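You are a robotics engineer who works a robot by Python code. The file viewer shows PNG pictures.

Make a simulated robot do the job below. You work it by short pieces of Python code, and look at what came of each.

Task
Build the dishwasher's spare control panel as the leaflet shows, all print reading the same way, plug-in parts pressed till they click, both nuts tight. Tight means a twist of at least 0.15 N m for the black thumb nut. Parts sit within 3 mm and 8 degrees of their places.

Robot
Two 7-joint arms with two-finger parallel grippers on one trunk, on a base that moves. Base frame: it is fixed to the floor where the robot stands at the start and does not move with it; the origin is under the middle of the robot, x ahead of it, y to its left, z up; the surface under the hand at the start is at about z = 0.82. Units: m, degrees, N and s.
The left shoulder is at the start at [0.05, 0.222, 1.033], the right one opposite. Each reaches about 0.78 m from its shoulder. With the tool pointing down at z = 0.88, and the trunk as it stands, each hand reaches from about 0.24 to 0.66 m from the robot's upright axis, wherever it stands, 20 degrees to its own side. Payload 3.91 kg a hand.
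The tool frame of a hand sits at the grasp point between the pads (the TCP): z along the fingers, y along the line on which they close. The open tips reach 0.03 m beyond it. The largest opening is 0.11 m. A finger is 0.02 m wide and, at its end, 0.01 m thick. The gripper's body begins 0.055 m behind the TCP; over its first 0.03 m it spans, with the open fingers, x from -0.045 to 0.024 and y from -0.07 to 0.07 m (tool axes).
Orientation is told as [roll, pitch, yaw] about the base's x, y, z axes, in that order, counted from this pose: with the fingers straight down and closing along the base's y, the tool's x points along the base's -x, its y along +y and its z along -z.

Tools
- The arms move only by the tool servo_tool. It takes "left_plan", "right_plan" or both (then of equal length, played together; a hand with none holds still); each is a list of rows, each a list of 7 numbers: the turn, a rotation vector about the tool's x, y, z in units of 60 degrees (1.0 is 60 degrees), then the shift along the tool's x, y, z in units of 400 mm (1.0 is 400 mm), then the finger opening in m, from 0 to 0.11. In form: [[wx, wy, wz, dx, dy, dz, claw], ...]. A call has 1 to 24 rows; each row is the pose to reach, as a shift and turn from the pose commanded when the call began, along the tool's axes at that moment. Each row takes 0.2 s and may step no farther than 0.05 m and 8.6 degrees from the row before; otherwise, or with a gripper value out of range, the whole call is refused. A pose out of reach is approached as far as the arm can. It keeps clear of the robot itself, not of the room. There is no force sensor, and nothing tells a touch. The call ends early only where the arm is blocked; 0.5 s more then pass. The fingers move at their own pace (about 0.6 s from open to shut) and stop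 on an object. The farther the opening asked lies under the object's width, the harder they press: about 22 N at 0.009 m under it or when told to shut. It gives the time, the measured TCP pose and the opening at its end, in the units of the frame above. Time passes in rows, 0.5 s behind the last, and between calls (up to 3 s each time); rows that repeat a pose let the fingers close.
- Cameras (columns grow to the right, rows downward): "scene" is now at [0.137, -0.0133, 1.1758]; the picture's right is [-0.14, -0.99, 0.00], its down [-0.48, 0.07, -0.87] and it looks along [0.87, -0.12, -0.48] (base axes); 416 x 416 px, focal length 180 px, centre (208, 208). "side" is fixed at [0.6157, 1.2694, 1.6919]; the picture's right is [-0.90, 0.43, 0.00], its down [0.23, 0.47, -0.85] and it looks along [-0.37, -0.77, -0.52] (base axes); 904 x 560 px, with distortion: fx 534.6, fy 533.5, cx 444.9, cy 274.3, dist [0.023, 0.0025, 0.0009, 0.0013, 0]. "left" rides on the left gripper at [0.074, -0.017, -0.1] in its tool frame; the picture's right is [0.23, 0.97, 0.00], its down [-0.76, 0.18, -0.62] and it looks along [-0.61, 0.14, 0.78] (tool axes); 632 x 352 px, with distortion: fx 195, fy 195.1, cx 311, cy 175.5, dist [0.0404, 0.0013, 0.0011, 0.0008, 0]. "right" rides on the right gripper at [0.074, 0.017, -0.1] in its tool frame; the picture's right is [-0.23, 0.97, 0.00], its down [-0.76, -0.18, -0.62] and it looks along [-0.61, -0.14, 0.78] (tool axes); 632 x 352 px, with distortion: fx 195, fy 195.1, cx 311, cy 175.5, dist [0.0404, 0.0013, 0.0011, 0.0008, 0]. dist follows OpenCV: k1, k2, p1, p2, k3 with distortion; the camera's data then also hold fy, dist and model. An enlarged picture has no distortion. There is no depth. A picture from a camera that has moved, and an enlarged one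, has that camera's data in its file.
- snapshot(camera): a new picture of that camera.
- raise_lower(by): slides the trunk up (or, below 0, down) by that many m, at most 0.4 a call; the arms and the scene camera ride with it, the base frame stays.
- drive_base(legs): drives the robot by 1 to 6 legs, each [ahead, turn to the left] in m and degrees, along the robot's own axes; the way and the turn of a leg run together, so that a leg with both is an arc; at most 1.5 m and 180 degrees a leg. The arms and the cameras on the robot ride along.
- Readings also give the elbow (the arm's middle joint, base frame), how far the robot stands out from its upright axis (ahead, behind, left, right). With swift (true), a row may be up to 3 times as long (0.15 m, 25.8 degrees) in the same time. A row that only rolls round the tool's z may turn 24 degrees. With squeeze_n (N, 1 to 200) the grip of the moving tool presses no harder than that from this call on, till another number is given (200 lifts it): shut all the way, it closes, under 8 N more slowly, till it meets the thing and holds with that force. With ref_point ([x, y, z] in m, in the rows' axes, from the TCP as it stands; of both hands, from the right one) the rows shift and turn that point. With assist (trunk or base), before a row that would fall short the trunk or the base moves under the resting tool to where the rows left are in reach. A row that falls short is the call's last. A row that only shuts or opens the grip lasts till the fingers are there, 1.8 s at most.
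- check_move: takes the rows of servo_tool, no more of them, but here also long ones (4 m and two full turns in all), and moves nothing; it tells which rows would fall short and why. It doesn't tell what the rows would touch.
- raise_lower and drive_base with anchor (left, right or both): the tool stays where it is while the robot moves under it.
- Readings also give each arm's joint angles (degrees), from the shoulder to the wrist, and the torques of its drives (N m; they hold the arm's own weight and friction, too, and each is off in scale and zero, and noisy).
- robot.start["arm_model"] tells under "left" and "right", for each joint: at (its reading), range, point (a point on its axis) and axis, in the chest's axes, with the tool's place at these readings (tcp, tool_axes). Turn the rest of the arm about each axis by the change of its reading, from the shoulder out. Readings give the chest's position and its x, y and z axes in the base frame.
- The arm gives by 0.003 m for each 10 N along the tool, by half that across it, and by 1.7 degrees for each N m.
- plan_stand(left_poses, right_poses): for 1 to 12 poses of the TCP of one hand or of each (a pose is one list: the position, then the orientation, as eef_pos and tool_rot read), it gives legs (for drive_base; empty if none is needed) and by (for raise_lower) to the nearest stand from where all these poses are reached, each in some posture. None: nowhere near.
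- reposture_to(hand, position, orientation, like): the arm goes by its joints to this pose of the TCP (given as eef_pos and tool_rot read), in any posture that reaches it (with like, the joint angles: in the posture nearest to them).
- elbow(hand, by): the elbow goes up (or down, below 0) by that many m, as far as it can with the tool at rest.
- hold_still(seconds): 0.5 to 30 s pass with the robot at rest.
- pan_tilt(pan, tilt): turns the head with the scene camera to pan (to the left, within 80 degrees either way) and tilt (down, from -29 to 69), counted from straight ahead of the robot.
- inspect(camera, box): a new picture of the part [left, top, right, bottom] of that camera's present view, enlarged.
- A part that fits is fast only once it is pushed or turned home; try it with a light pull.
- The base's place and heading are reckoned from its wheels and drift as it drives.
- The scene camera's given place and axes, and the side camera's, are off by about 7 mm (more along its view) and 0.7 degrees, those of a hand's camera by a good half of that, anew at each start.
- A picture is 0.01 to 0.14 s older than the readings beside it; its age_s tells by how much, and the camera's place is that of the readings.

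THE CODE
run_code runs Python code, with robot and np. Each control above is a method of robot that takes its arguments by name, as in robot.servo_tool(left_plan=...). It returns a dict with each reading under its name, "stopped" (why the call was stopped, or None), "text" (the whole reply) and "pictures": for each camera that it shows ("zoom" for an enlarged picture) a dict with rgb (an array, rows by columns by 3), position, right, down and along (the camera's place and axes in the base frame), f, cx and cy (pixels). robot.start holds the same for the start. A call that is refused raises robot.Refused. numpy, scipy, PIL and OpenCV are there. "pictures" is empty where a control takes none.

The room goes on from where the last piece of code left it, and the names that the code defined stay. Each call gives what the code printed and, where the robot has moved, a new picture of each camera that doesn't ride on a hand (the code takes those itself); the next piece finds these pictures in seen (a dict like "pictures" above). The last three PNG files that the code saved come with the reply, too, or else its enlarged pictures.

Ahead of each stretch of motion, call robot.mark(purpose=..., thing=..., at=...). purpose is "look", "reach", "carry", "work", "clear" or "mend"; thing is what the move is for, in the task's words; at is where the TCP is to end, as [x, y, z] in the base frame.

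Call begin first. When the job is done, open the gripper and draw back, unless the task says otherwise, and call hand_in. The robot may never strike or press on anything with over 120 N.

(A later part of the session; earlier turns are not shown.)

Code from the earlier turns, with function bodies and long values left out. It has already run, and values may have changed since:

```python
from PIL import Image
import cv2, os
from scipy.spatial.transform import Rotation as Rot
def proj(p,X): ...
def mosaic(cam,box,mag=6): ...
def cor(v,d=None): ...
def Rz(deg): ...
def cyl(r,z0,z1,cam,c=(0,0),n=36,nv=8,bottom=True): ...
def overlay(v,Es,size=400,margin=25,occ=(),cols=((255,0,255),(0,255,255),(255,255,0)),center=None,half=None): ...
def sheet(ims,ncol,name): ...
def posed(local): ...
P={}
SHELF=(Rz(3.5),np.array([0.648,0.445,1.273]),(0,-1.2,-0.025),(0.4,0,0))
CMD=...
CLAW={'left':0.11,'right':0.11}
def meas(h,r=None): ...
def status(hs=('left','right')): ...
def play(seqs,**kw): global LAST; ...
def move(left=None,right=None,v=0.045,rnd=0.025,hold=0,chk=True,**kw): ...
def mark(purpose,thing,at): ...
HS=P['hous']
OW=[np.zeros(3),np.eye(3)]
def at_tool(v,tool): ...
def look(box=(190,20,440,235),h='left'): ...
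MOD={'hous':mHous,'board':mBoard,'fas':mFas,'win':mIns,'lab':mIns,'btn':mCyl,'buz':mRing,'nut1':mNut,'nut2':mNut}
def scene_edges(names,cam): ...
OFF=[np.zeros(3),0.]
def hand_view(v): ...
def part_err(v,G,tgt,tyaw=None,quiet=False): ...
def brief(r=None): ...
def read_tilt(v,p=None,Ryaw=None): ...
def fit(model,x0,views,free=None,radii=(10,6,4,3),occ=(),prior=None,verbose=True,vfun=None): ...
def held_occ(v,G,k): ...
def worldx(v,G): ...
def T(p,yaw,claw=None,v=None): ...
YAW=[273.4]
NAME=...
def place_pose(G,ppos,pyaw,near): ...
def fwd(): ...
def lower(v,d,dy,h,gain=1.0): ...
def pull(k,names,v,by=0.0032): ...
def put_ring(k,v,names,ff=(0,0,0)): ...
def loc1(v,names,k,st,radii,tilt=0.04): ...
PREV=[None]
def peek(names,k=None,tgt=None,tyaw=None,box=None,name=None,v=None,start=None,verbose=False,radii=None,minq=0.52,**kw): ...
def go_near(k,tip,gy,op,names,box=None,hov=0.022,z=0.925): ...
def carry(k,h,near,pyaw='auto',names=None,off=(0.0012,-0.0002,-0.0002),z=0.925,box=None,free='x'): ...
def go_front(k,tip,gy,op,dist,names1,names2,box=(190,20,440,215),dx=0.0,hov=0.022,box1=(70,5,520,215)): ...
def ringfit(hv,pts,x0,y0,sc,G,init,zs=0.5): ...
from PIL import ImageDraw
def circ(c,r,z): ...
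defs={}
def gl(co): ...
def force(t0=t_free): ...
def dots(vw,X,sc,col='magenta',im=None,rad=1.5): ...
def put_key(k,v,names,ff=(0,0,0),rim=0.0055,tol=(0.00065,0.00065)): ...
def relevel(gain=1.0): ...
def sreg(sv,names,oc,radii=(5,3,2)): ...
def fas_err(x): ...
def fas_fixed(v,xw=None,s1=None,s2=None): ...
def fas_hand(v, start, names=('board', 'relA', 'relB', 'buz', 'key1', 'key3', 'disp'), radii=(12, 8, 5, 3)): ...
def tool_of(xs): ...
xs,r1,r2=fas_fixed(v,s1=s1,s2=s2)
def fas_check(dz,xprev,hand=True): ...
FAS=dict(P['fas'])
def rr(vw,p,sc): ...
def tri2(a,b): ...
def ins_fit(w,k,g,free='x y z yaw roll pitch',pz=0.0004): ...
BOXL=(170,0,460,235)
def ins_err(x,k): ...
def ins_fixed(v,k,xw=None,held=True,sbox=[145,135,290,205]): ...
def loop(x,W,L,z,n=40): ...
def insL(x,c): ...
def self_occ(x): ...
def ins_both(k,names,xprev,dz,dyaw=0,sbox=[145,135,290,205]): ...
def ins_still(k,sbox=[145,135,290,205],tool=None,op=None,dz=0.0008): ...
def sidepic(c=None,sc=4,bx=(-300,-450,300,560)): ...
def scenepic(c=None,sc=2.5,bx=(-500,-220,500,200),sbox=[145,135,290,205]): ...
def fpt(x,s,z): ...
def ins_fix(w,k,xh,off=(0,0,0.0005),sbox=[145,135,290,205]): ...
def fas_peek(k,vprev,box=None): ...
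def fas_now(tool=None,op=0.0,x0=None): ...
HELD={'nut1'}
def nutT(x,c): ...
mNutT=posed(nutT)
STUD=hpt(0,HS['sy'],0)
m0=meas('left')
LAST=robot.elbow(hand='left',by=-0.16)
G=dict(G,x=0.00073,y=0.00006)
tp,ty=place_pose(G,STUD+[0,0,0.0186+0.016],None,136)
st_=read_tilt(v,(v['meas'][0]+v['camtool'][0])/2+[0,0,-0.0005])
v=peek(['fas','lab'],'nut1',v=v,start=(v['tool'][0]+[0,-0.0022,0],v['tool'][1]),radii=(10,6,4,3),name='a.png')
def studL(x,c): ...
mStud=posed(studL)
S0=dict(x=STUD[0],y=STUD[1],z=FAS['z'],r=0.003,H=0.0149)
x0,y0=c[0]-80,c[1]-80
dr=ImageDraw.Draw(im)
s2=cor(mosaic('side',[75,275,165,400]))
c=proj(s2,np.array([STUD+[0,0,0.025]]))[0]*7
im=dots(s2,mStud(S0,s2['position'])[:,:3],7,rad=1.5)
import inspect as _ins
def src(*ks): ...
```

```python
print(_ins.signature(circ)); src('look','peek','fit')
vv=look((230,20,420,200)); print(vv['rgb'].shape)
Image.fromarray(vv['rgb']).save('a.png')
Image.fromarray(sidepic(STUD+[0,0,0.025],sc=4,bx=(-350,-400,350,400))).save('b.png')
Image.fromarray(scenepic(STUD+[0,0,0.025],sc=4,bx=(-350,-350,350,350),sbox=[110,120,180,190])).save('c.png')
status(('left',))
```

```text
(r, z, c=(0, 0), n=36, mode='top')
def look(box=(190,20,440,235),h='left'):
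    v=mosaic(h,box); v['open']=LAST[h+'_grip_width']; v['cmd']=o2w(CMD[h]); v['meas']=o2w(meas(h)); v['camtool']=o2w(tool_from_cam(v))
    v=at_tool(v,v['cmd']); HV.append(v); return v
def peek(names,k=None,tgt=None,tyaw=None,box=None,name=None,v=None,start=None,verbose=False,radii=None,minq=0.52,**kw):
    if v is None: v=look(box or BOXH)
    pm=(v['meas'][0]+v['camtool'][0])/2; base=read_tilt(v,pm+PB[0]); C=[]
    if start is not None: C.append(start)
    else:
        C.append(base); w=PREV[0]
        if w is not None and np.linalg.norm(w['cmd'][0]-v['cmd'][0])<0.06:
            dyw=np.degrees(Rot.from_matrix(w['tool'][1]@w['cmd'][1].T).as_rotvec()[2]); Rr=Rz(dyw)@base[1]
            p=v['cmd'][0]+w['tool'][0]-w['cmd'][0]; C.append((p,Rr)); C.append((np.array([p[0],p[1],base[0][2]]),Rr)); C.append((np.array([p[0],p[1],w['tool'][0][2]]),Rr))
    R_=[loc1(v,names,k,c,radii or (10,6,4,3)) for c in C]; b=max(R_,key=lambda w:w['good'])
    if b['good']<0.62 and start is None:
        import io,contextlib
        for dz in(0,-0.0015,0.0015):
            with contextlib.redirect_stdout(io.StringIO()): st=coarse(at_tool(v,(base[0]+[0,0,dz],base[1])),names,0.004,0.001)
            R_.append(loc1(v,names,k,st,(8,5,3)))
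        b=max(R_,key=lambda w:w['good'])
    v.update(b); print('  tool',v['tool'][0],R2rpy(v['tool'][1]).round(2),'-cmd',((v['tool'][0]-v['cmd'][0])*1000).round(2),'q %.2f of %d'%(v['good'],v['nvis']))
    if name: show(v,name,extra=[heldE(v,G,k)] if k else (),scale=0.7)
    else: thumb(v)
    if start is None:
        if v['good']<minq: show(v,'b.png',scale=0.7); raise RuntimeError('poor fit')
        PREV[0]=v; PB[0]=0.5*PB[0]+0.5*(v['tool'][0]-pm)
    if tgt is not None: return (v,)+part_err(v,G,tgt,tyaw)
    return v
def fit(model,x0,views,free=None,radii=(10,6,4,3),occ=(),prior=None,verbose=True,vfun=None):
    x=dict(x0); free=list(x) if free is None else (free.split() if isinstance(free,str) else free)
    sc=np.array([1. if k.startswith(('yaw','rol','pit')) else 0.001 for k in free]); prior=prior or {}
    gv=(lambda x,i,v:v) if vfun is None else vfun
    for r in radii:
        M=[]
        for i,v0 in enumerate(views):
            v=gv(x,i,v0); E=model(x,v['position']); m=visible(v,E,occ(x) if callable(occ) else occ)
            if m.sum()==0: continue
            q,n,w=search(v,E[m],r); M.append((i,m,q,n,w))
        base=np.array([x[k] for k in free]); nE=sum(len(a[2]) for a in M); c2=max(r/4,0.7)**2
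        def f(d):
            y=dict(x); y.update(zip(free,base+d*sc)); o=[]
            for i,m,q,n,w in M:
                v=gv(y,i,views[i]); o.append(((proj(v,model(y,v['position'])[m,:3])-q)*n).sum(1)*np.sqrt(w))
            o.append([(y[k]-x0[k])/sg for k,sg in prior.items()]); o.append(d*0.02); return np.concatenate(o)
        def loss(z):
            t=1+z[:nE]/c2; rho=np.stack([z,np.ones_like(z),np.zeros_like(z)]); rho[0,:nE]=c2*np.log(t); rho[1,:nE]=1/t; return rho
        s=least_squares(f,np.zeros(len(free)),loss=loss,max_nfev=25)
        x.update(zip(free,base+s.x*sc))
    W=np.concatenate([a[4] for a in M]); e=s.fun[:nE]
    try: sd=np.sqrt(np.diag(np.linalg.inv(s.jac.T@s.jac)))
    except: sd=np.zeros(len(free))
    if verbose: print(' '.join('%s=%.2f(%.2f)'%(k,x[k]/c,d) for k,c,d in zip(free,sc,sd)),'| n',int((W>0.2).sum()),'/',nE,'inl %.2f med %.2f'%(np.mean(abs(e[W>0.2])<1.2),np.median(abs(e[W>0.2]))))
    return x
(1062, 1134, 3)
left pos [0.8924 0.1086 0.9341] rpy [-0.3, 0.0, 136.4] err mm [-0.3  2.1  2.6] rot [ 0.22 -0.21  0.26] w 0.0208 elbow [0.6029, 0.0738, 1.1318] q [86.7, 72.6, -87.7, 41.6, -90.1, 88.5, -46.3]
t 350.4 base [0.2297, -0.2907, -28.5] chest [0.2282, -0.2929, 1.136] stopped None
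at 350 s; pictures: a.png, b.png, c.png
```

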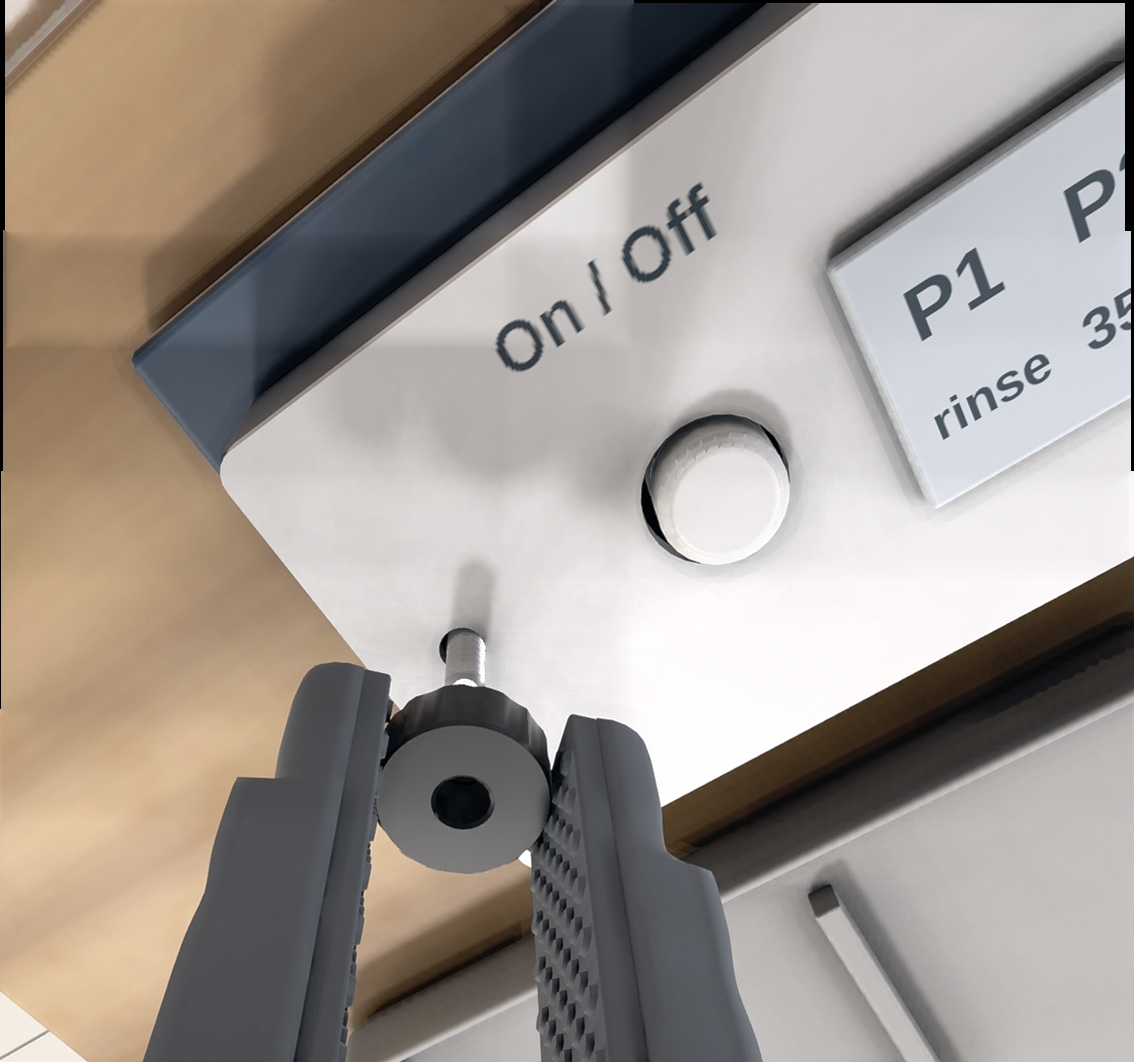

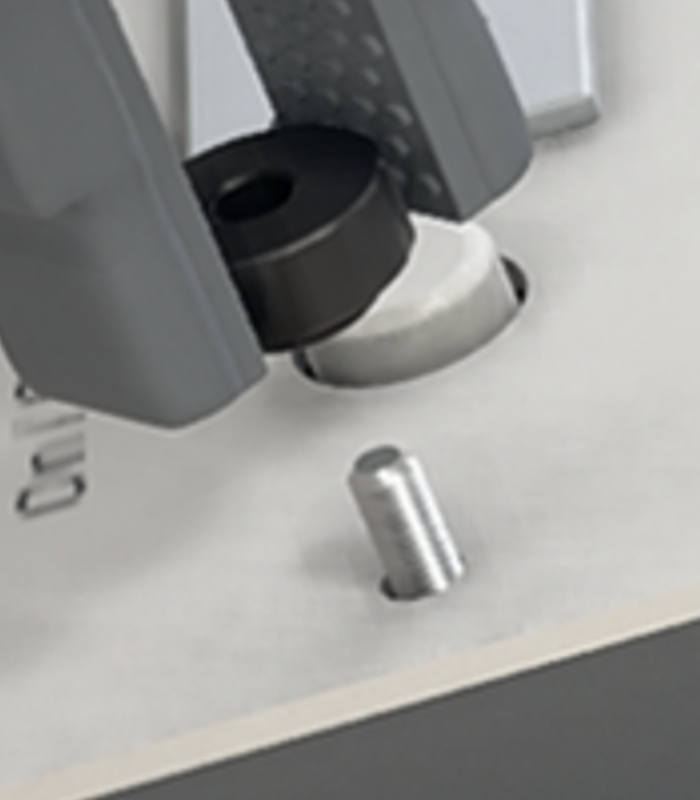

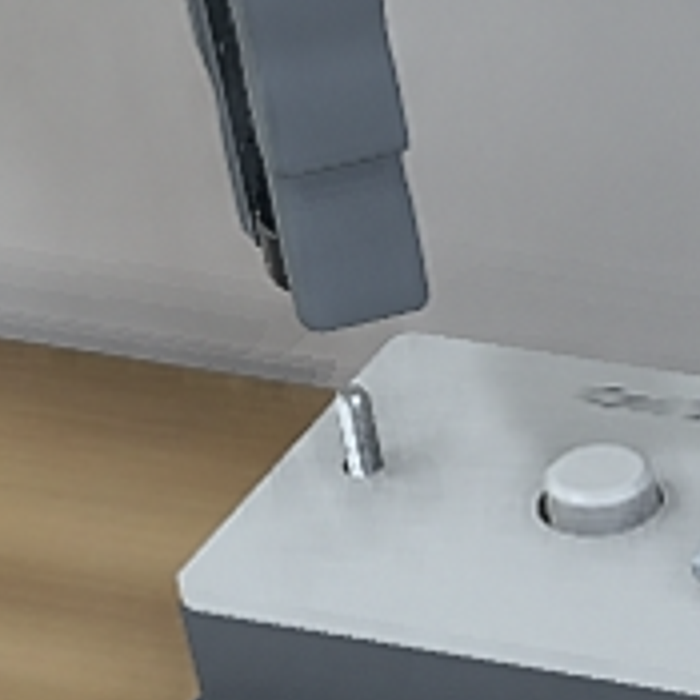

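```python
print([k for k in r2 if k not in('rgb','E','occ')])
s2=cor(mosaic('side',[75,275,165,400]))
for k in('position','right','down','along'): s2[k]=r2[k]
vv=look(BOXL); vv.update(at_tool(vv,v['tool']))
# stud in each view
def latdir(w,p): 
    d=(p-w['position'])[:2]; d/=np.linalg.norm(d); return np.array([-d[1],d[0]]),d
sh=fit(mStud,S0,[vv],free='x y',radii=(10,6,4,3),occ=held_occ(vv,G,'nut1'))
ss=fit(mStud,S0,[s2],free='x y',radii=(4,3,2))
gh=fit(mNutT,G,[hand_view(vv)],free='x y',radii=(8,5,3)); nh=worldx(vv,gh)
print(nh)
n0=dict(nh); n0['x']+=0.0024
ns=fit(mNutT,n0,[s2],free='x y',radii=(4,3,2))
ims=[overlay(vv,np.vstack([mStud(sh,vv['position']),mNutT(nh,vv['position'])]),600,40),overlay(s2,np.vstack([mStud(ss,s2['position']),mNutT(ns,s2['position'])]),600,12)]
sheet(ims,2,'a.png')
A=[];b=[]
for w,s_,n_ in((vv,sh,nh),(s2,ss,ns)):
    l,d=latdir(w,STUD); o=np.array([n_['x']-s_['x'],n_['y']-s_['y']]); print(l.round(2),'lat',(o@l*1000).round(2),'along',(o@d*1000).round(2)); A.append(l); b.append(o@l)
off=np.linalg.solve(A,b); print('nut - stud',off*1000)
```

```text
['cam', 'f', 'cx', 'cy', 'pos0', 'R0', 'position', 'right', 'down', 'along']
x=895.68(0.06) y=97.73(0.08) | n 22 / 22 inl 0.59 med 0.75
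x=895.02(0.07) y=99.73(0.13) | n 78 / 85 inl 0.95 med 0.36
x=0.79(0.03) y=0.03(0.04) | n 53 / 56 inl 0.81 med 0.52
{'x': np.float64(0.8952875301397856), 'y': np.float64(0.09682068514769641), 'z': np.float64(0.8975378319737872), 'r': np.float64(0.01070109621548936), 'ri': np.float64(0.003185732010314156), 'H': np.float64(0.013132548125918473), 'yaw': np.float64(135.9903670024374)}
x=897.08(0.11) y=94.80(0.13) | n 55 / 72 inl 0.76 med 0.26
[-0.56 -0.83] lat 0.97 along -0.18
[0.97 0.23] lat 0.87 along 5.28
nut - stud [ 1.396  -2.1145]
at 350 s; pictures: a.png
```

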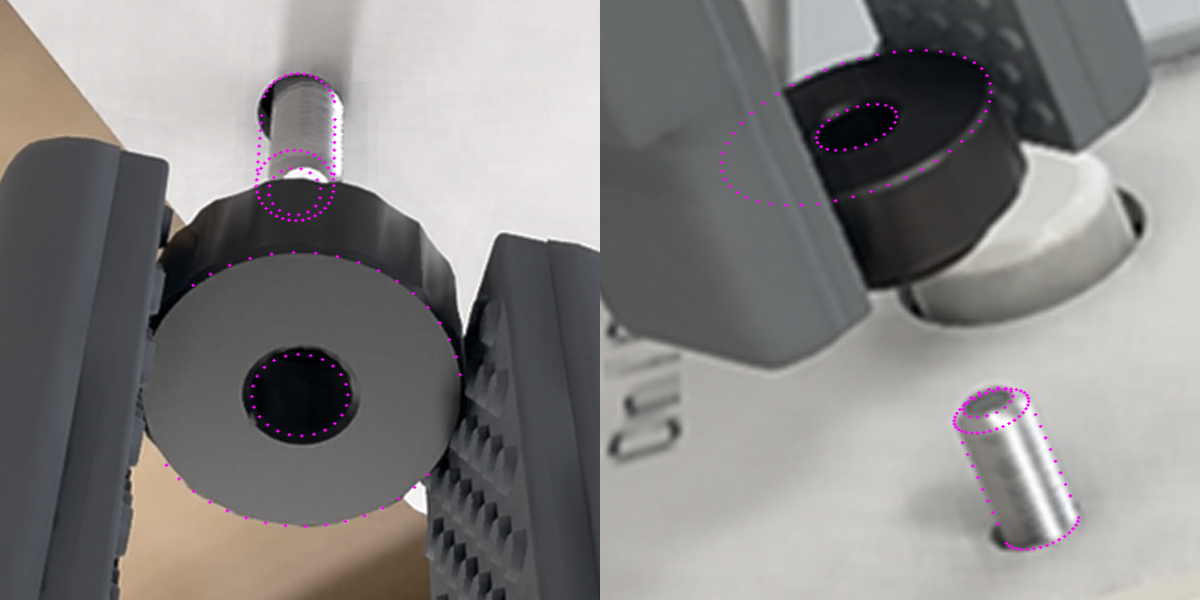

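```python
def glide(D,dyaw=0,n=None,hold=1,claw=None,**kw):
    p,Rc=CMD['left']; D=np.array(D,float); n=n or int(np.ceil(np.sqrt(np.linalg.norm(D)/0.001)))+1; seq=[]
    for i in range(n):
        u=(i+1)/n; a=min(1,(i+1)/2); b=u*u*(3-2*u)
        seq.append((p+OW[1].T@np.array([D[0]*a,D[1]*a,D[2]*b]),Rz(dyaw*b)@Rc,CLAW['left'] if claw is None else claw))
    YAW[0]+=dyaw
    return play({'left':seq+[seq[-1]]*hold},**kw)
mark('carry','thumb nut',[STUD[0],STUD[1],0.916])
glide([-0.0011,0.001,-0.014]); brief()
def sideview():
    s=cor(mosaic('side',[75,275,165,400]))
    for k in('position','right','down','along'): s[k]=r2[k]
    return s
v=fas_peek('nut1',v); s2=sideview()
nh=worldx(v,gh); print(nh)
n0=dict(nh); n0['x']+=0.002
ns=fit(mNutT,n0,[s2],free='x y',radii=(4,3,2))
sheet([overlay(v,np.vstack([mStud(sh,v['position']),mNutT(nh,v['position'])]),600,60),overlay(s2,np.vstack([mStud(ss,s2['position']),mNutT(ns,s2['position'])]),600,20)],2,'a.png')
l,d=latdir(s2,STUD); o=np.array([ns['x']-ss['x'],ns['y']-ss['y']]); print('side lat',(o@l*1000).round(2),'along',(o@d*1000).round(2))
l,d=latdir(v,STUD); o=np.array([nh['x']-sh['x'],nh['y']-sh['y']]); print('hand lat',(o@l*1000-0.8).round(2),'along',(o@d*1000).round(2))
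print([ (j['range']) for j in robot.start['arm_model']['left']['joints']] if 'joints' in robot.start['arm_model']['left'] else robot.start['arm_model']['left'])
```

```text
err [-2.   0.6  0.6] rot [ 0.22 -0.21  0.26] w 0.0208 tau [6.55, 1.35, 3.38, -0.2, -0.1, 0.1, 0.0] q7 -46.2 elb z 1.1252 t 351.9
  tool [0.8943 0.0978 0.9179] [ -0.26   0.03 136.03] -cmd [-1.39 -1.2  -0.14] q 0.74 of 63
{'x': np.float64(0.893785666973492), 'y': np.float64(0.09841867665157779), 'z': np.float64(0.8832402844934564), 'r': np.float64(0.01070109621548936), 'ri': np.float64(0.003185732010314156), 'H': np.float64(0.013132548125918473), 'yaw': np.float64(136.03175789443077)}
x=894.82(0.11) y=97.30(0.14) | n 54 / 72 inl 0.70 med 0.31
side lat -0.75 along 2.32
hand lat -0.33 along 1.96
{'at': [110.74, 37.45, -72.12, 101.57, -65.61, 115.16, -107.69], 'range': [[-66.0, 170.0], [-23.0, 147.0], [-147.0, 147.0], [2.0, 144.0], [-164.0, 164.0], [-115.0, 115.0], [-172.0, 172.0]], 'point': [[0.05, 0.1578, 0.0], [0.05, 0.2222, 0.0], [0.1163, 0.2765, 0.0251], [0.2796, 0.3881, 0.0935], [0.3212, 0.3175, 0.1402], [0.375, 0.1487, 0.2236], [0.3751, 0.1487, 0.1686]], 'axis': [[0.0, -1.0, 0.0], [-0.3541, 0.0, 0.9352], [-0.7424, -0.6081, -0.2811], [0.5116, -0.2437, -0.8239], [-0.2749, 0.8621, -0.4257], [0.9527, 0.3039, 0.0004], [-0.0006, 0.0004, 1.0]], 'slides': [False, False, False, False, False, False, False], 'tcp': [0.3751, 0.1486, 0.0336], 'tool_axes': [[-1.0, -0.0001, -0.0006], [-0.0001, 1.0, -0.0004], [0.0006, -0.0004, -1.0]]}
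at 352 s; pictures: scene, side, a.png
```

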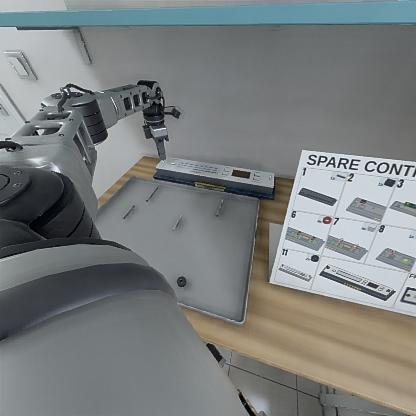

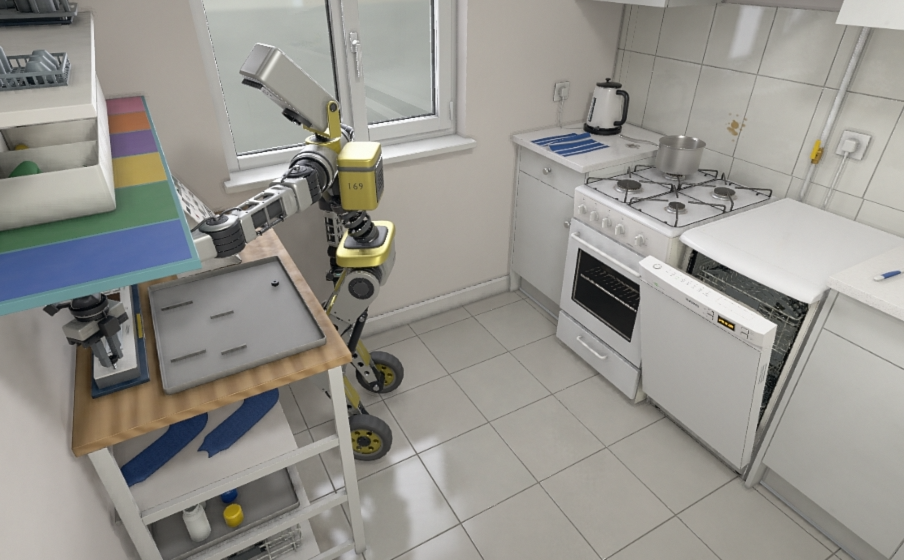

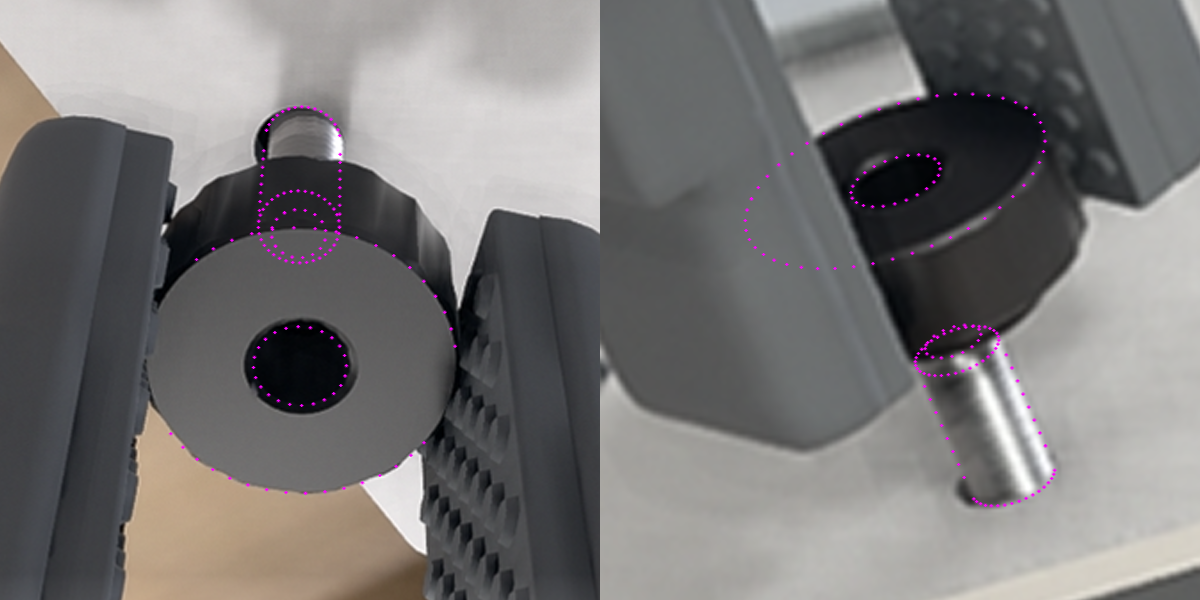

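```python
mark('carry','thumb nut',[STUD[0],STUD[1],0.912])
t_free=np.array(LAST['left_joint torques'])
glide([0.0008,-0.0004,-0.0055]); brief(); print('F',force(t_free))
def nutcheck(k='nut1',name='a.png',side=True):
    global v,s2,gh,ns,nh
    v=fas_peek(k if k in HELD else None,v)
    gh=fit(mNutT,gh,[hand_view(v)],free='x y z',radii=(8,5,3),prior={'x':0.0005}); nh=worldx(v,gh); print('nut (hand)',np.round([nh['x'],nh['y'],nh['z']],4))
    ims=[overlay(v,np.vstack([mStud(sh,v['position']),mNutT(nh,v['position'])]),600,60)]
    if side:
        s2=sideview(); n0=dict(ns); n0['z']=nh['z']
        ns=fit(mNutT,n0,[s2],free='x y',radii=(6,4,3,2))
        ims.append(overlay(s2,np.vstack([mStud(ss,s2['position']),mNutT(ns,s2['position'])]),600,20))
        l,d=latdir(s2,STUD); o=np.array([ns['x']-ss['x'],ns['y']-ss['y']]); print('side lat',(o@l*1000).round(2),'along',(o@d*1000).round(2))
    sheet(ims,2,name)
nutcheck()
```

```text
err [-1.8  0.1  1.4] rot [ 0.22 -0.21  0.26] w 0.0208 tau [5.77, 2.52, 3.24, 0.37, -0.04, -0.12, 0.11] q7 -46.4 elb z 1.1248 t 353.1
F [-1.6 -0.1 -0.6]
  tool [0.8954 0.0969 0.9131] [ -0.29   0.07 136.01] -cmd [-1.09 -1.66  0.56] q 0.73 of 62
x=1.16(0.17) y=0.12(0.05) z=-35.27(0.28) | n 54 / 56 inl 0.81 med 0.38
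nut (hand) [0.8946 0.0977 0.8778]
x=896.30(0.11) y=95.30(0.13) | n 55 / 72 inl 0.73 med 0.36
side lat 0.22 along 4.61
at 353 s; pictures: scene, side, a.png
```

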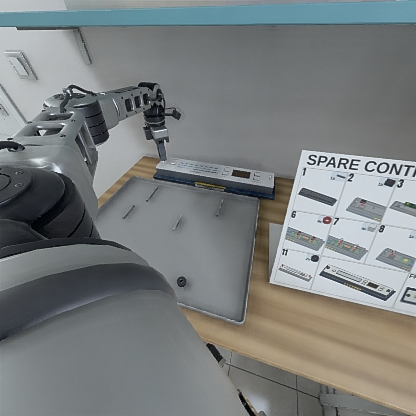

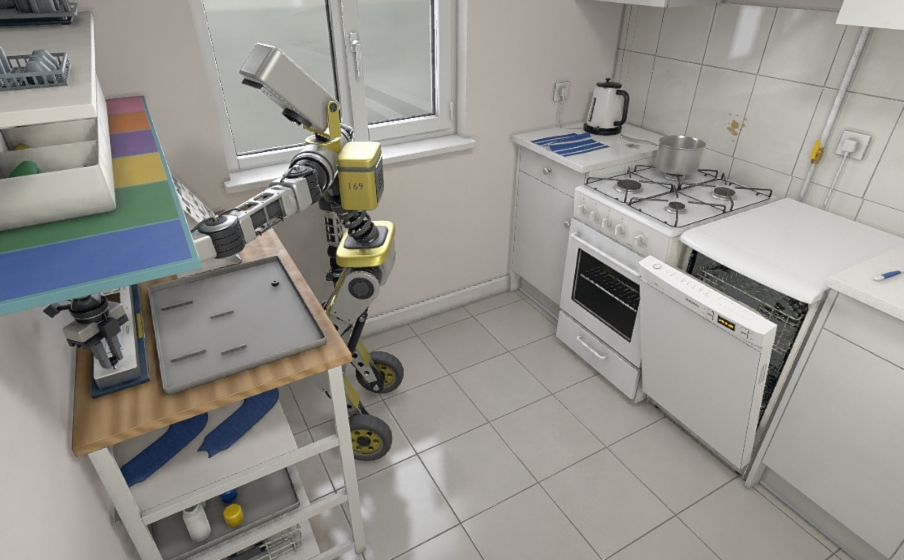

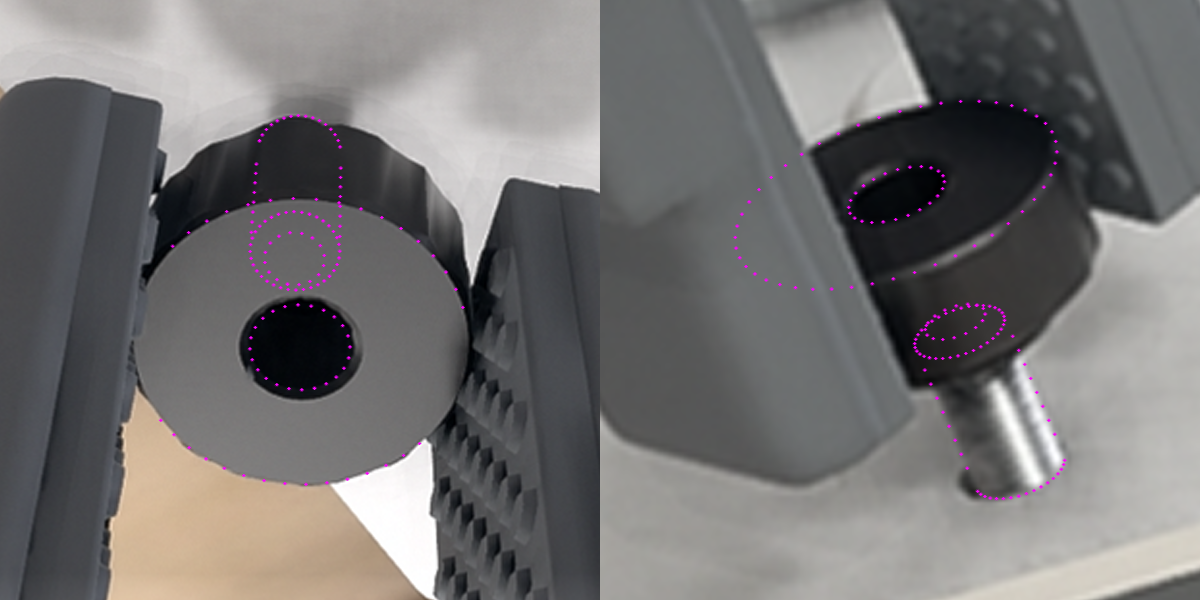

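```python
def rollseq(p,R,deg,claw,mx=23.0):
    # deg>0: clockwise seen from above (tool z points down)
    n=int(np.ceil(abs(deg)/mx+0.7)); a=np.ones(n); a[0]=0.65; a[-1]=0.65; c=np.cumsum(a)/a.sum()*deg
    return [(p,R@Rot.from_rotvec([0,0,np.radians(x)]).as_matrix(),claw) for x in c]
mark('work','thumb nut',[STUD[0],STUD[1],0.912])
p,R=CMD['left']; p=p+[0,0,-0.0025]
seq=[(p,R,0.)]+rollseq(p,R,120,0.)
play({'left':seq+[seq[-1]]}); YAW[0]-=120; brief(); print('F',force(t_free))
vprev=v
w=look(BOXL); s2=sideview()
Image.fromarray(w['rgb']).resize((w['rgb'].shape[1]*2//3,w['rgb'].shape[0]*2//3)).save('a.png')
ns0=dict(ns); ns=fit(mNutT,ns,[s2],free='x z',radii=(6,4,3,2)); print('nut moved',(ns['x']-ns0['x'])*1000,(ns['z']-ns0['z'])*1000)
Image.fromarray(overlay(s2,np.vstack([mStud(ss,s2['position']),mNutT(ns,s2['position'])]),700,40)).save('b.png')
```

```text
err [-3.   0.6  1.4] rot [-0.11 -0.34  0.36] w 0.0208 tau [5.8, 2.77, 3.29, 0.14, -0.16, -0.07, 0.09] q7 -166.3 elb z 1.1252 t 354.8
F [-1.9  0.3 -0.2]
x=895.97(0.16) z=876.36(0.19) | n 27 / 72 inl 0.89 med 0.55
nut moved -0.3215082442024064 -1.421002067118038
at 355 s; pictures: scene, side, a.png, b.png
```

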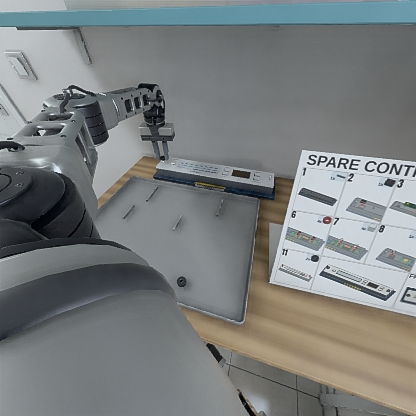

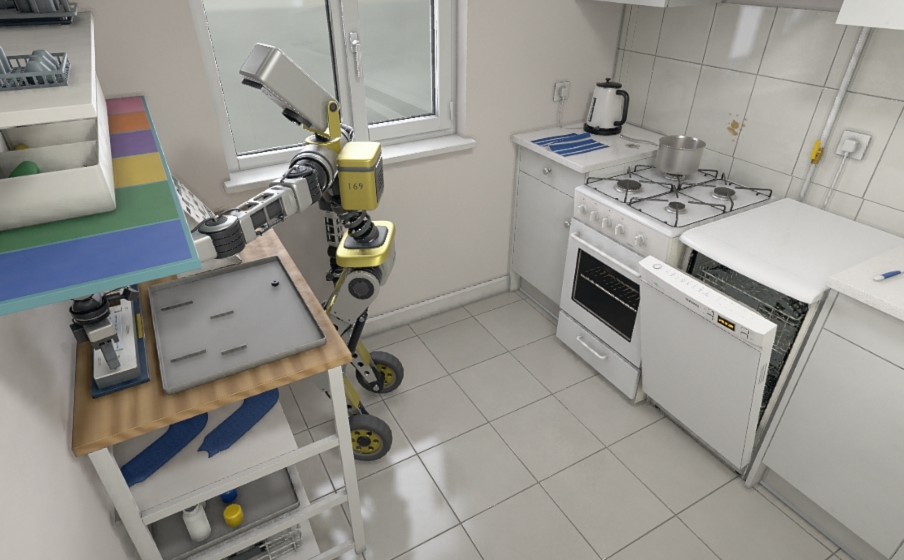

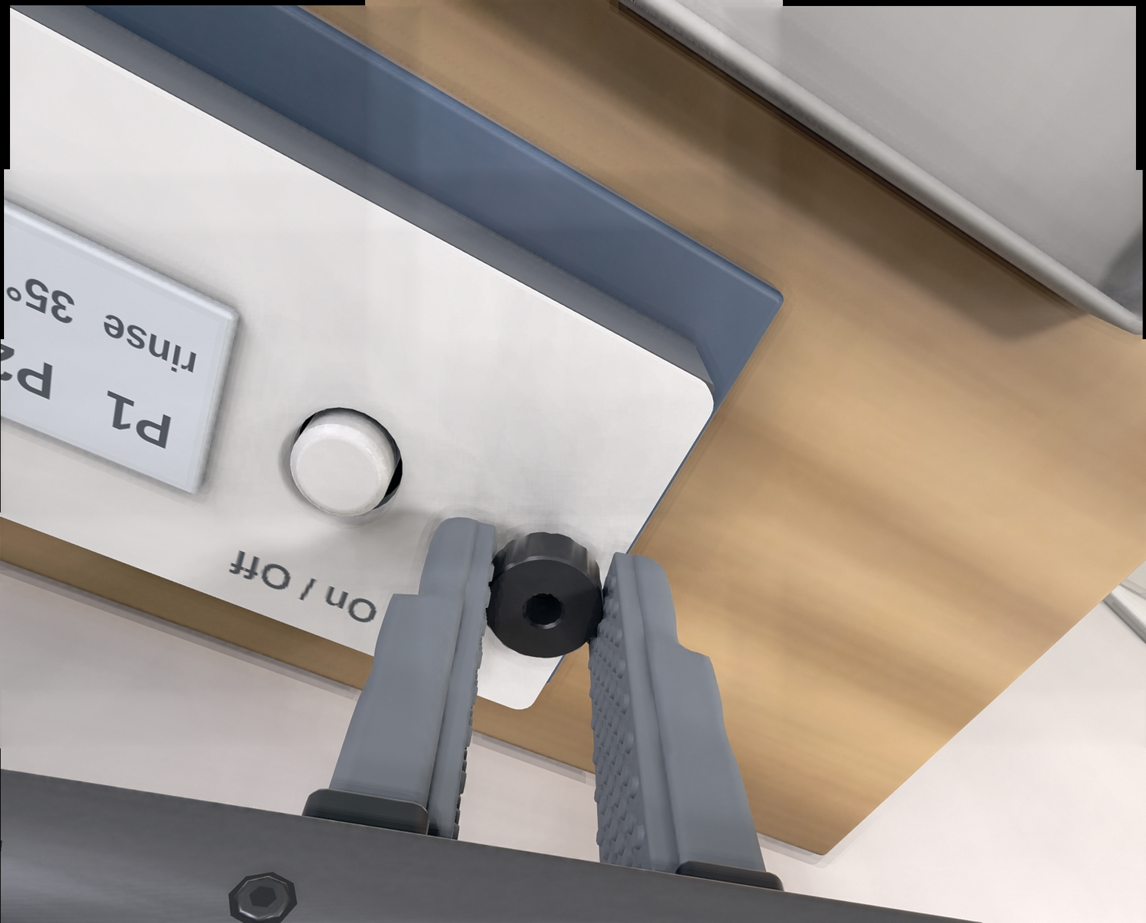

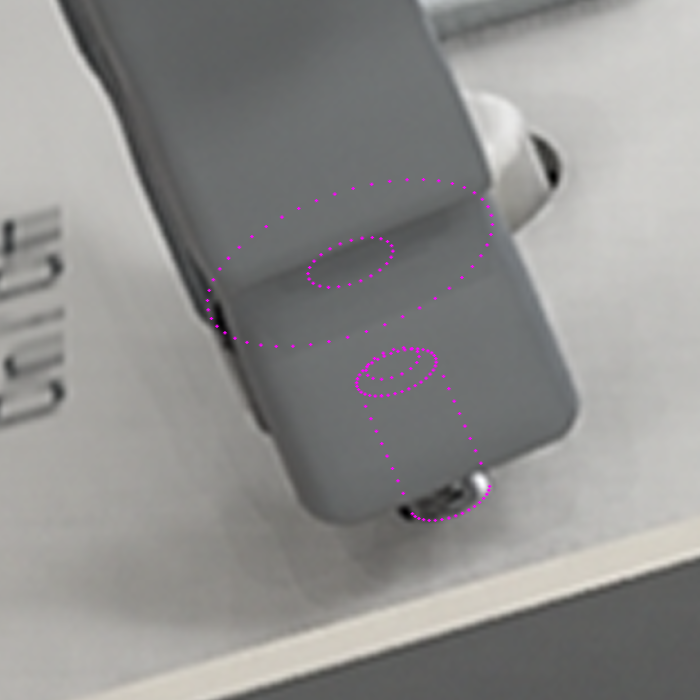

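```python
Image.fromarray(scenepic(STUD+[0,0,0.015],sc=5,bx=(-350,-300,350,300),sbox=[125,125,194,194])).save('b.png')
st=read_tilt(w,v['tool'][0]+[0,0,-0.0025]); w2=peek(['fas'],'nut1',v=w,start=st,radii=(10,6,4,3),name='a.png')
g2=fit(mNutT,gh,[hand_view(w2)],free='x y',radii=(8,5,3)); print(worldx(w2,g2))
```

```text
tool [0.8959 0.0975 0.9093] [-0.15 -0.27 16.12] -cmd [-0.51 -1.1  -0.71] q 0.66 of 62
x=1.12(0.03) y=0.09(0.04) | n 56 / 56 inl 0.73 med 0.79
{'x': np.float64(0.8971744564487681), 'y': np.float64(0.09784837966814278), 'z': np.float64(0.8740273334368138), 'r': np.float64(0.01070109621548936), 'ri': np.float64(0.003185732010314156), 'H': np.float64(0.013132548125918473), 'yaw': np.float64(16.12282397280838)}
at 355 s; pictures: b.png, a.png
```

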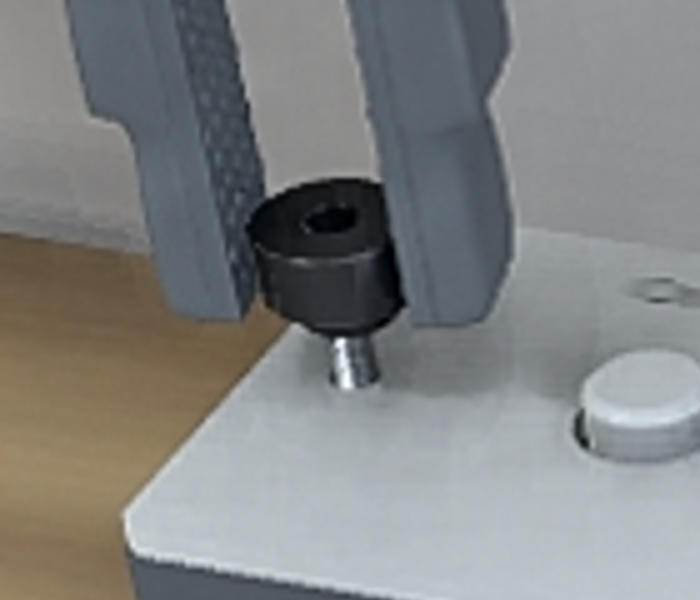

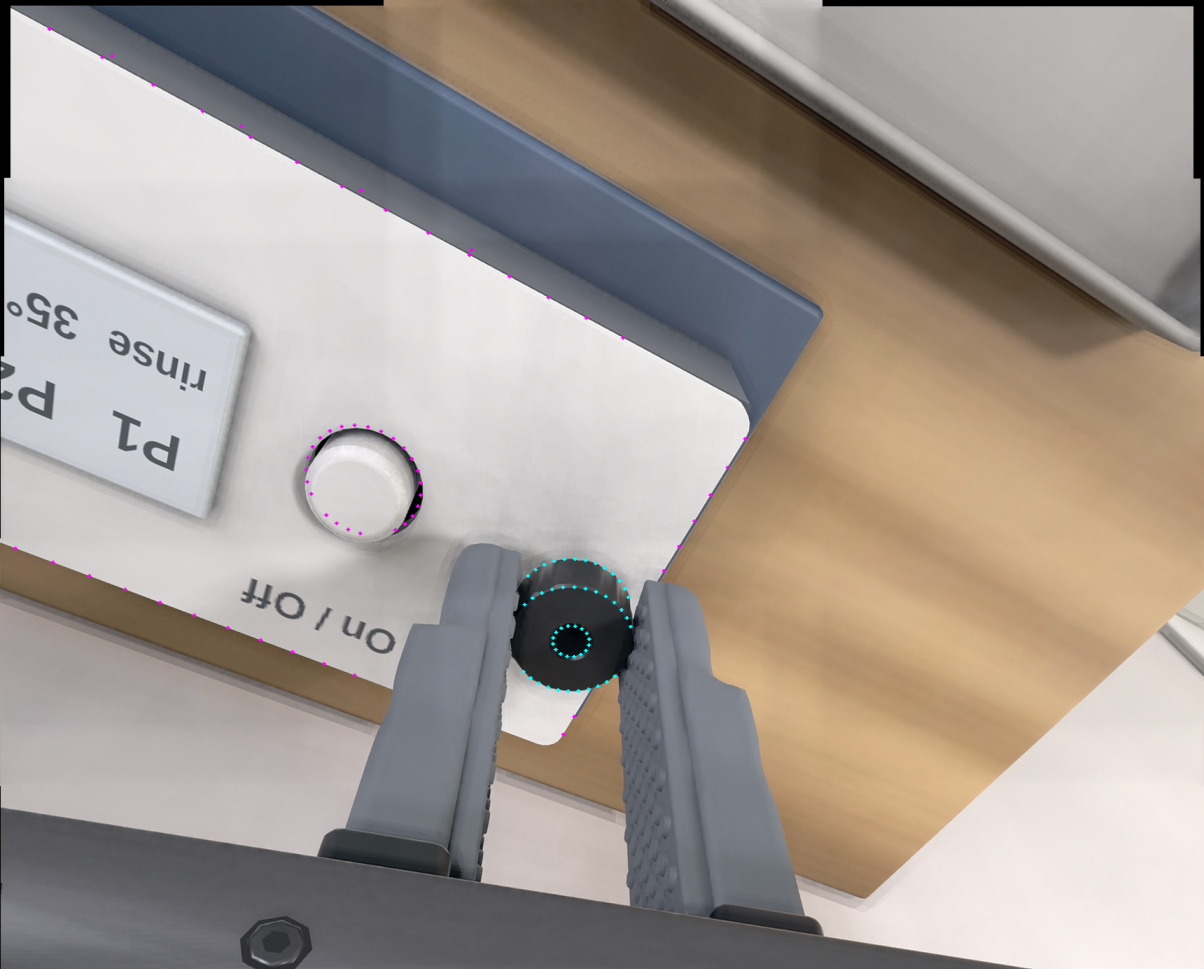

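```python
v=w2; gh=g2
mark('work','thumb nut',[STUD[0],STUD[1],0.905])
glide([0,0,-0.004]); brief(); print('F',force(t_free))
v=fas_peek('nut1',v); g2=fit(mNutT,gh,[hand_view(v)],free='z y',radii=(8,5,3)); print(worldx(v,g2))
Image.fromarray(scenepic(STUD+[0,0,0.015],sc=5,bx=(-350,-300,350,300),sbox=[125,125,194,194])).save('b.png')
```

```text
err [-2.6  1.1  1.9] rot [-0.11 -0.34  0.66] w 0.0208 tau [6.28, 1.98, 3.43, -0.08, -0.09, 0.03, 0.03] q7 -166.2 elb z 1.1215 t 355.7
F [-0.8  0.1  0.2]
  tool [0.8958 0.0979 0.9054] [-0.16 -0.29 16.36] -cmd [-0.67 -0.7  -0.64] q 0.64 of 61
z=-35.29(0.05) y=0.11(0.04) | n 56 / 56 inl 0.79 med 0.65
{'x': np.float64(0.8970251909996415), 'y': np.float64(0.09826449565620825), 'z': np.float64(0.8700772860931518), 'r': np.float64(0.01070109621548936), 'ri': np.float64(0.003185732010314156), 'H': np.float64(0.013132548125918473), 'yaw': np.float64(16.361122392708097)}
at 356 s; pictures: scene, side, b.png
```

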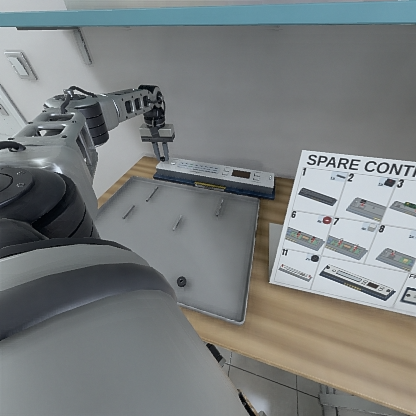

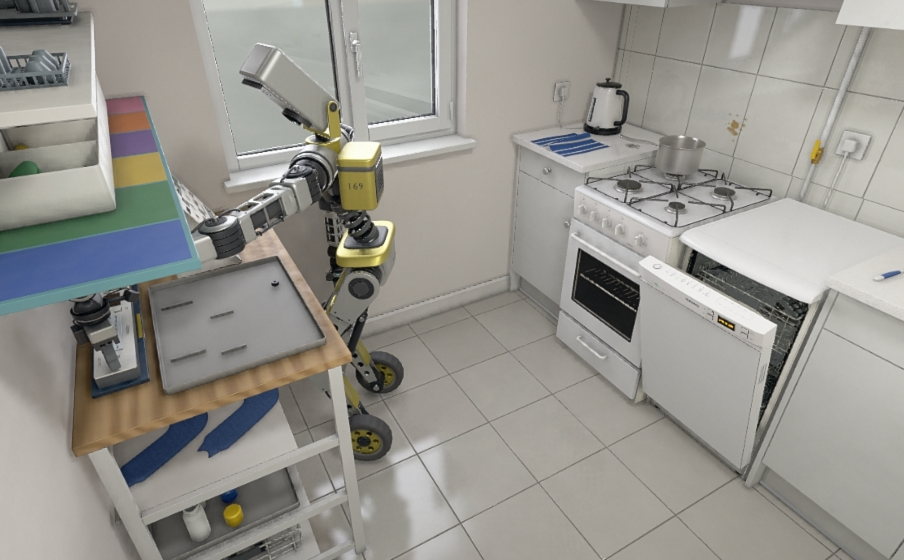

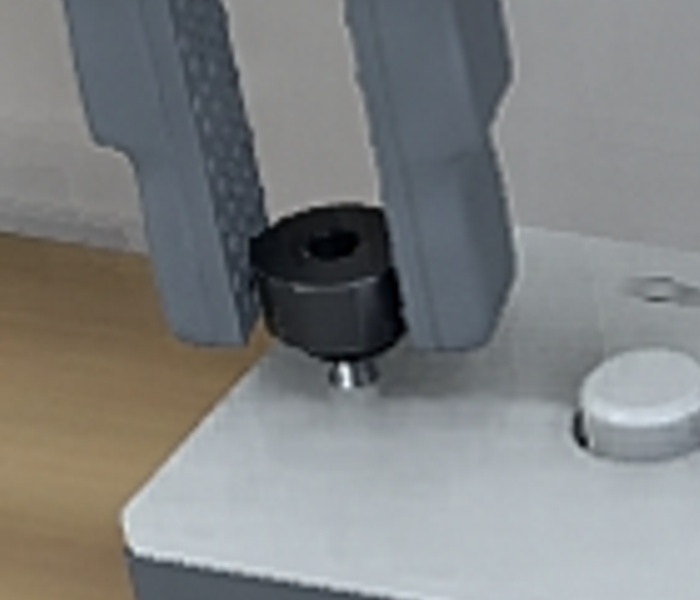

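```python
gh=g2
mark('work','thumb nut',[STUD[0],STUD[1],0.901])
glide([0,0,-0.0052]); brief(); print('F',force(t_free))
v=fas_peek('nut1',v); g2=fit(mNutT,gh,[hand_view(v)],free='z y',radii=(8,5,3)); print(worldx(v,g2))
Image.fromarray(scenepic(STUD+[0,0,0.015],sc=5,bx=(-350,-300,350,300),sbox=[125,125,194,194])).save('b.png')
Image.fromarray(overlay(v,mNutT(worldx(v,g2),v['position']),700,80)).save('a.png')
```

```text
err [-1.4  1.4  3.2] rot [-0.01 -0.32  0.16] w 0.0208 tau [4.38, 1.31, 2.24, 0.33, 0.14, 0.05, 0.06] q7 -166.8 elb z 1.1224 t 356.8
F [-0.8 -0.8 -5.6]
  tool [0.8957 0.0981 0.9029] [-0.09 -0.36 15.93] -cmd [-0.71 -0.49  2.09] q 0.63 of 61
z=-35.45(0.05) y=0.12(0.04) | n 55 / 56 inl 0.65 med 0.48
{'x': np.float64(0.897012143330169), 'y': np.float64(0.0985307833775446), 'z': np.float64(0.8674540947508188), 'r': np.float64(0.01070109621548936), 'ri': np.float64(0.003185732010314156), 'H': np.float64(0.013132548125918473), 'yaw': np.float64(15.92682786476438)}
at 357 s; pictures: scene, side, b.png, a.png
```

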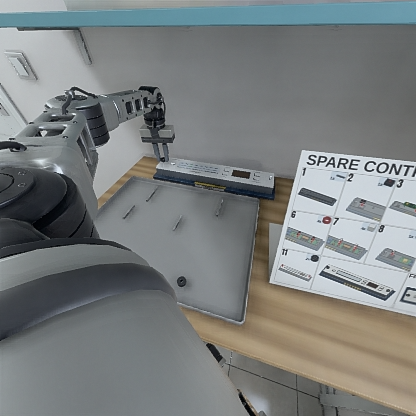

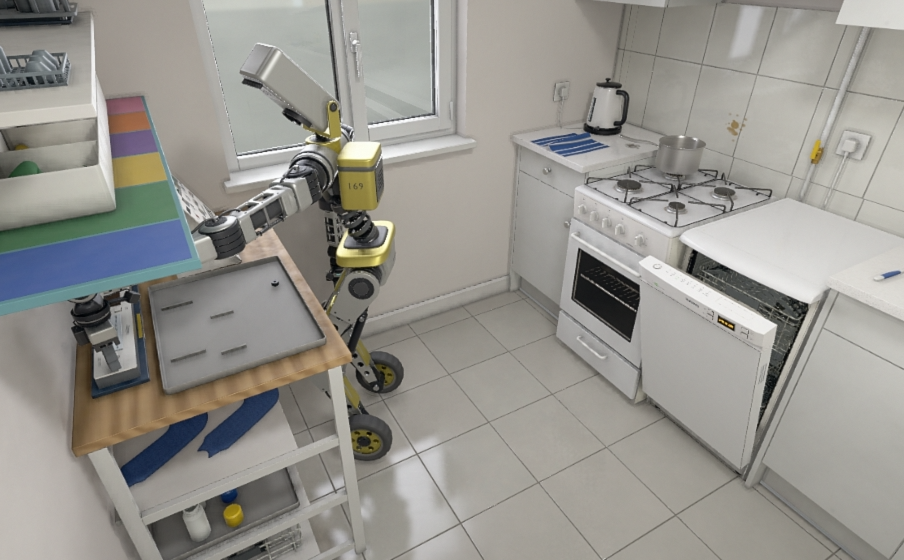

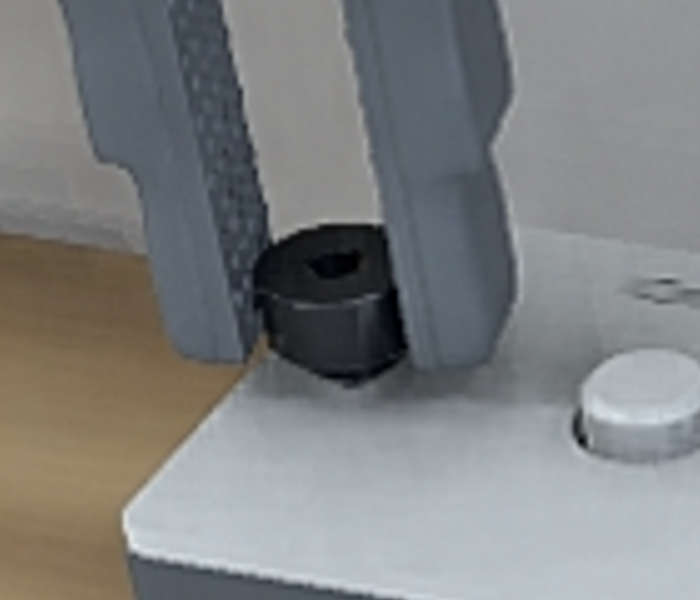

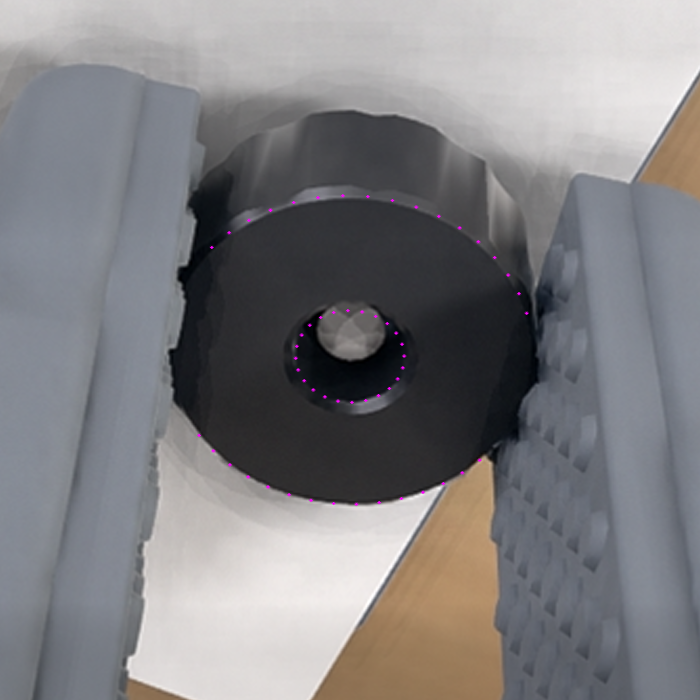

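```python
def stroke(deg=122,op=0.029,lift=0.0015,sink=0.0015,dxy=(0,0),back=None,mx=23.0,hold=1):
    p,R=CMD['left']; back=deg if back is None else back
    p1=p+OW[1].T@np.array([dxy[0],dxy[1],lift])
    seq=[(p1,R,op)]+rollseq(p1,R,-back,op)
    R1=seq[-1][1]; seq+=[(p1,R1,op),(p1,R1,0.)]
    p2=p1-[0,0,sink]
    seq+=[(p2,R1,0.)]+rollseq(p2,R1,deg,0.,mx)
    YAW[0]+=back-deg
    return play({'left':seq+[seq[-1]]*hold})
def nutpic(name=None,sz=600):
    w=look((270,110,375,190)); hv=hand_view(w)
    g=fit(mNutT,gh,[hv],free='z y',radii=(14,8,5,3),verbose=False)
    c=proj(hv,mNutT(gh,hv['position'])[:,:3]).mean(0).astype(int)
    im=cv2.resize(w['rgb'][max(c[1]-150,0):c[1]+110,c[0]-130:c[0]+130],(sz,sz),interpolation=cv2.INTER_CUBIC)
    print('nut in hand z',round(g['z']*1000,2),'y',round(g['y']*1000,2))
    if name: Image.fromarray(im).save(name)
    return im
gh=g2; im0=nutpic()
mark('work','thumb nut',[STUD[0],STUD[1],0.901])
stroke(lift=0.002,sink=0.002); brief(); print('F',force(t_free))
im1=nutpic(); sheet([im0,im1],2,'a.png')
Image.fromarray(scenepic(STUD+[0,0,0.015],sc=5,bx=(-350,-300,350,300),sbox=[125,125,194,194])).save('b.png')
```

```text
nut in hand z -35.46 y 0.11
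err [-2.   1.7  3.3] rot [-0.08 -0.44  0.56] w 0.0207 tau [5.09, 1.88, 2.71, 0.28, 0.08, -0.11, -0.04] q7 -166.4 elb z 1.121 t 361.4
F [-0.9 -0.2 -3.2]
nut in hand z -34.19 y 0.12
at 361 s; pictures: scene, side, a.png, b.png
```

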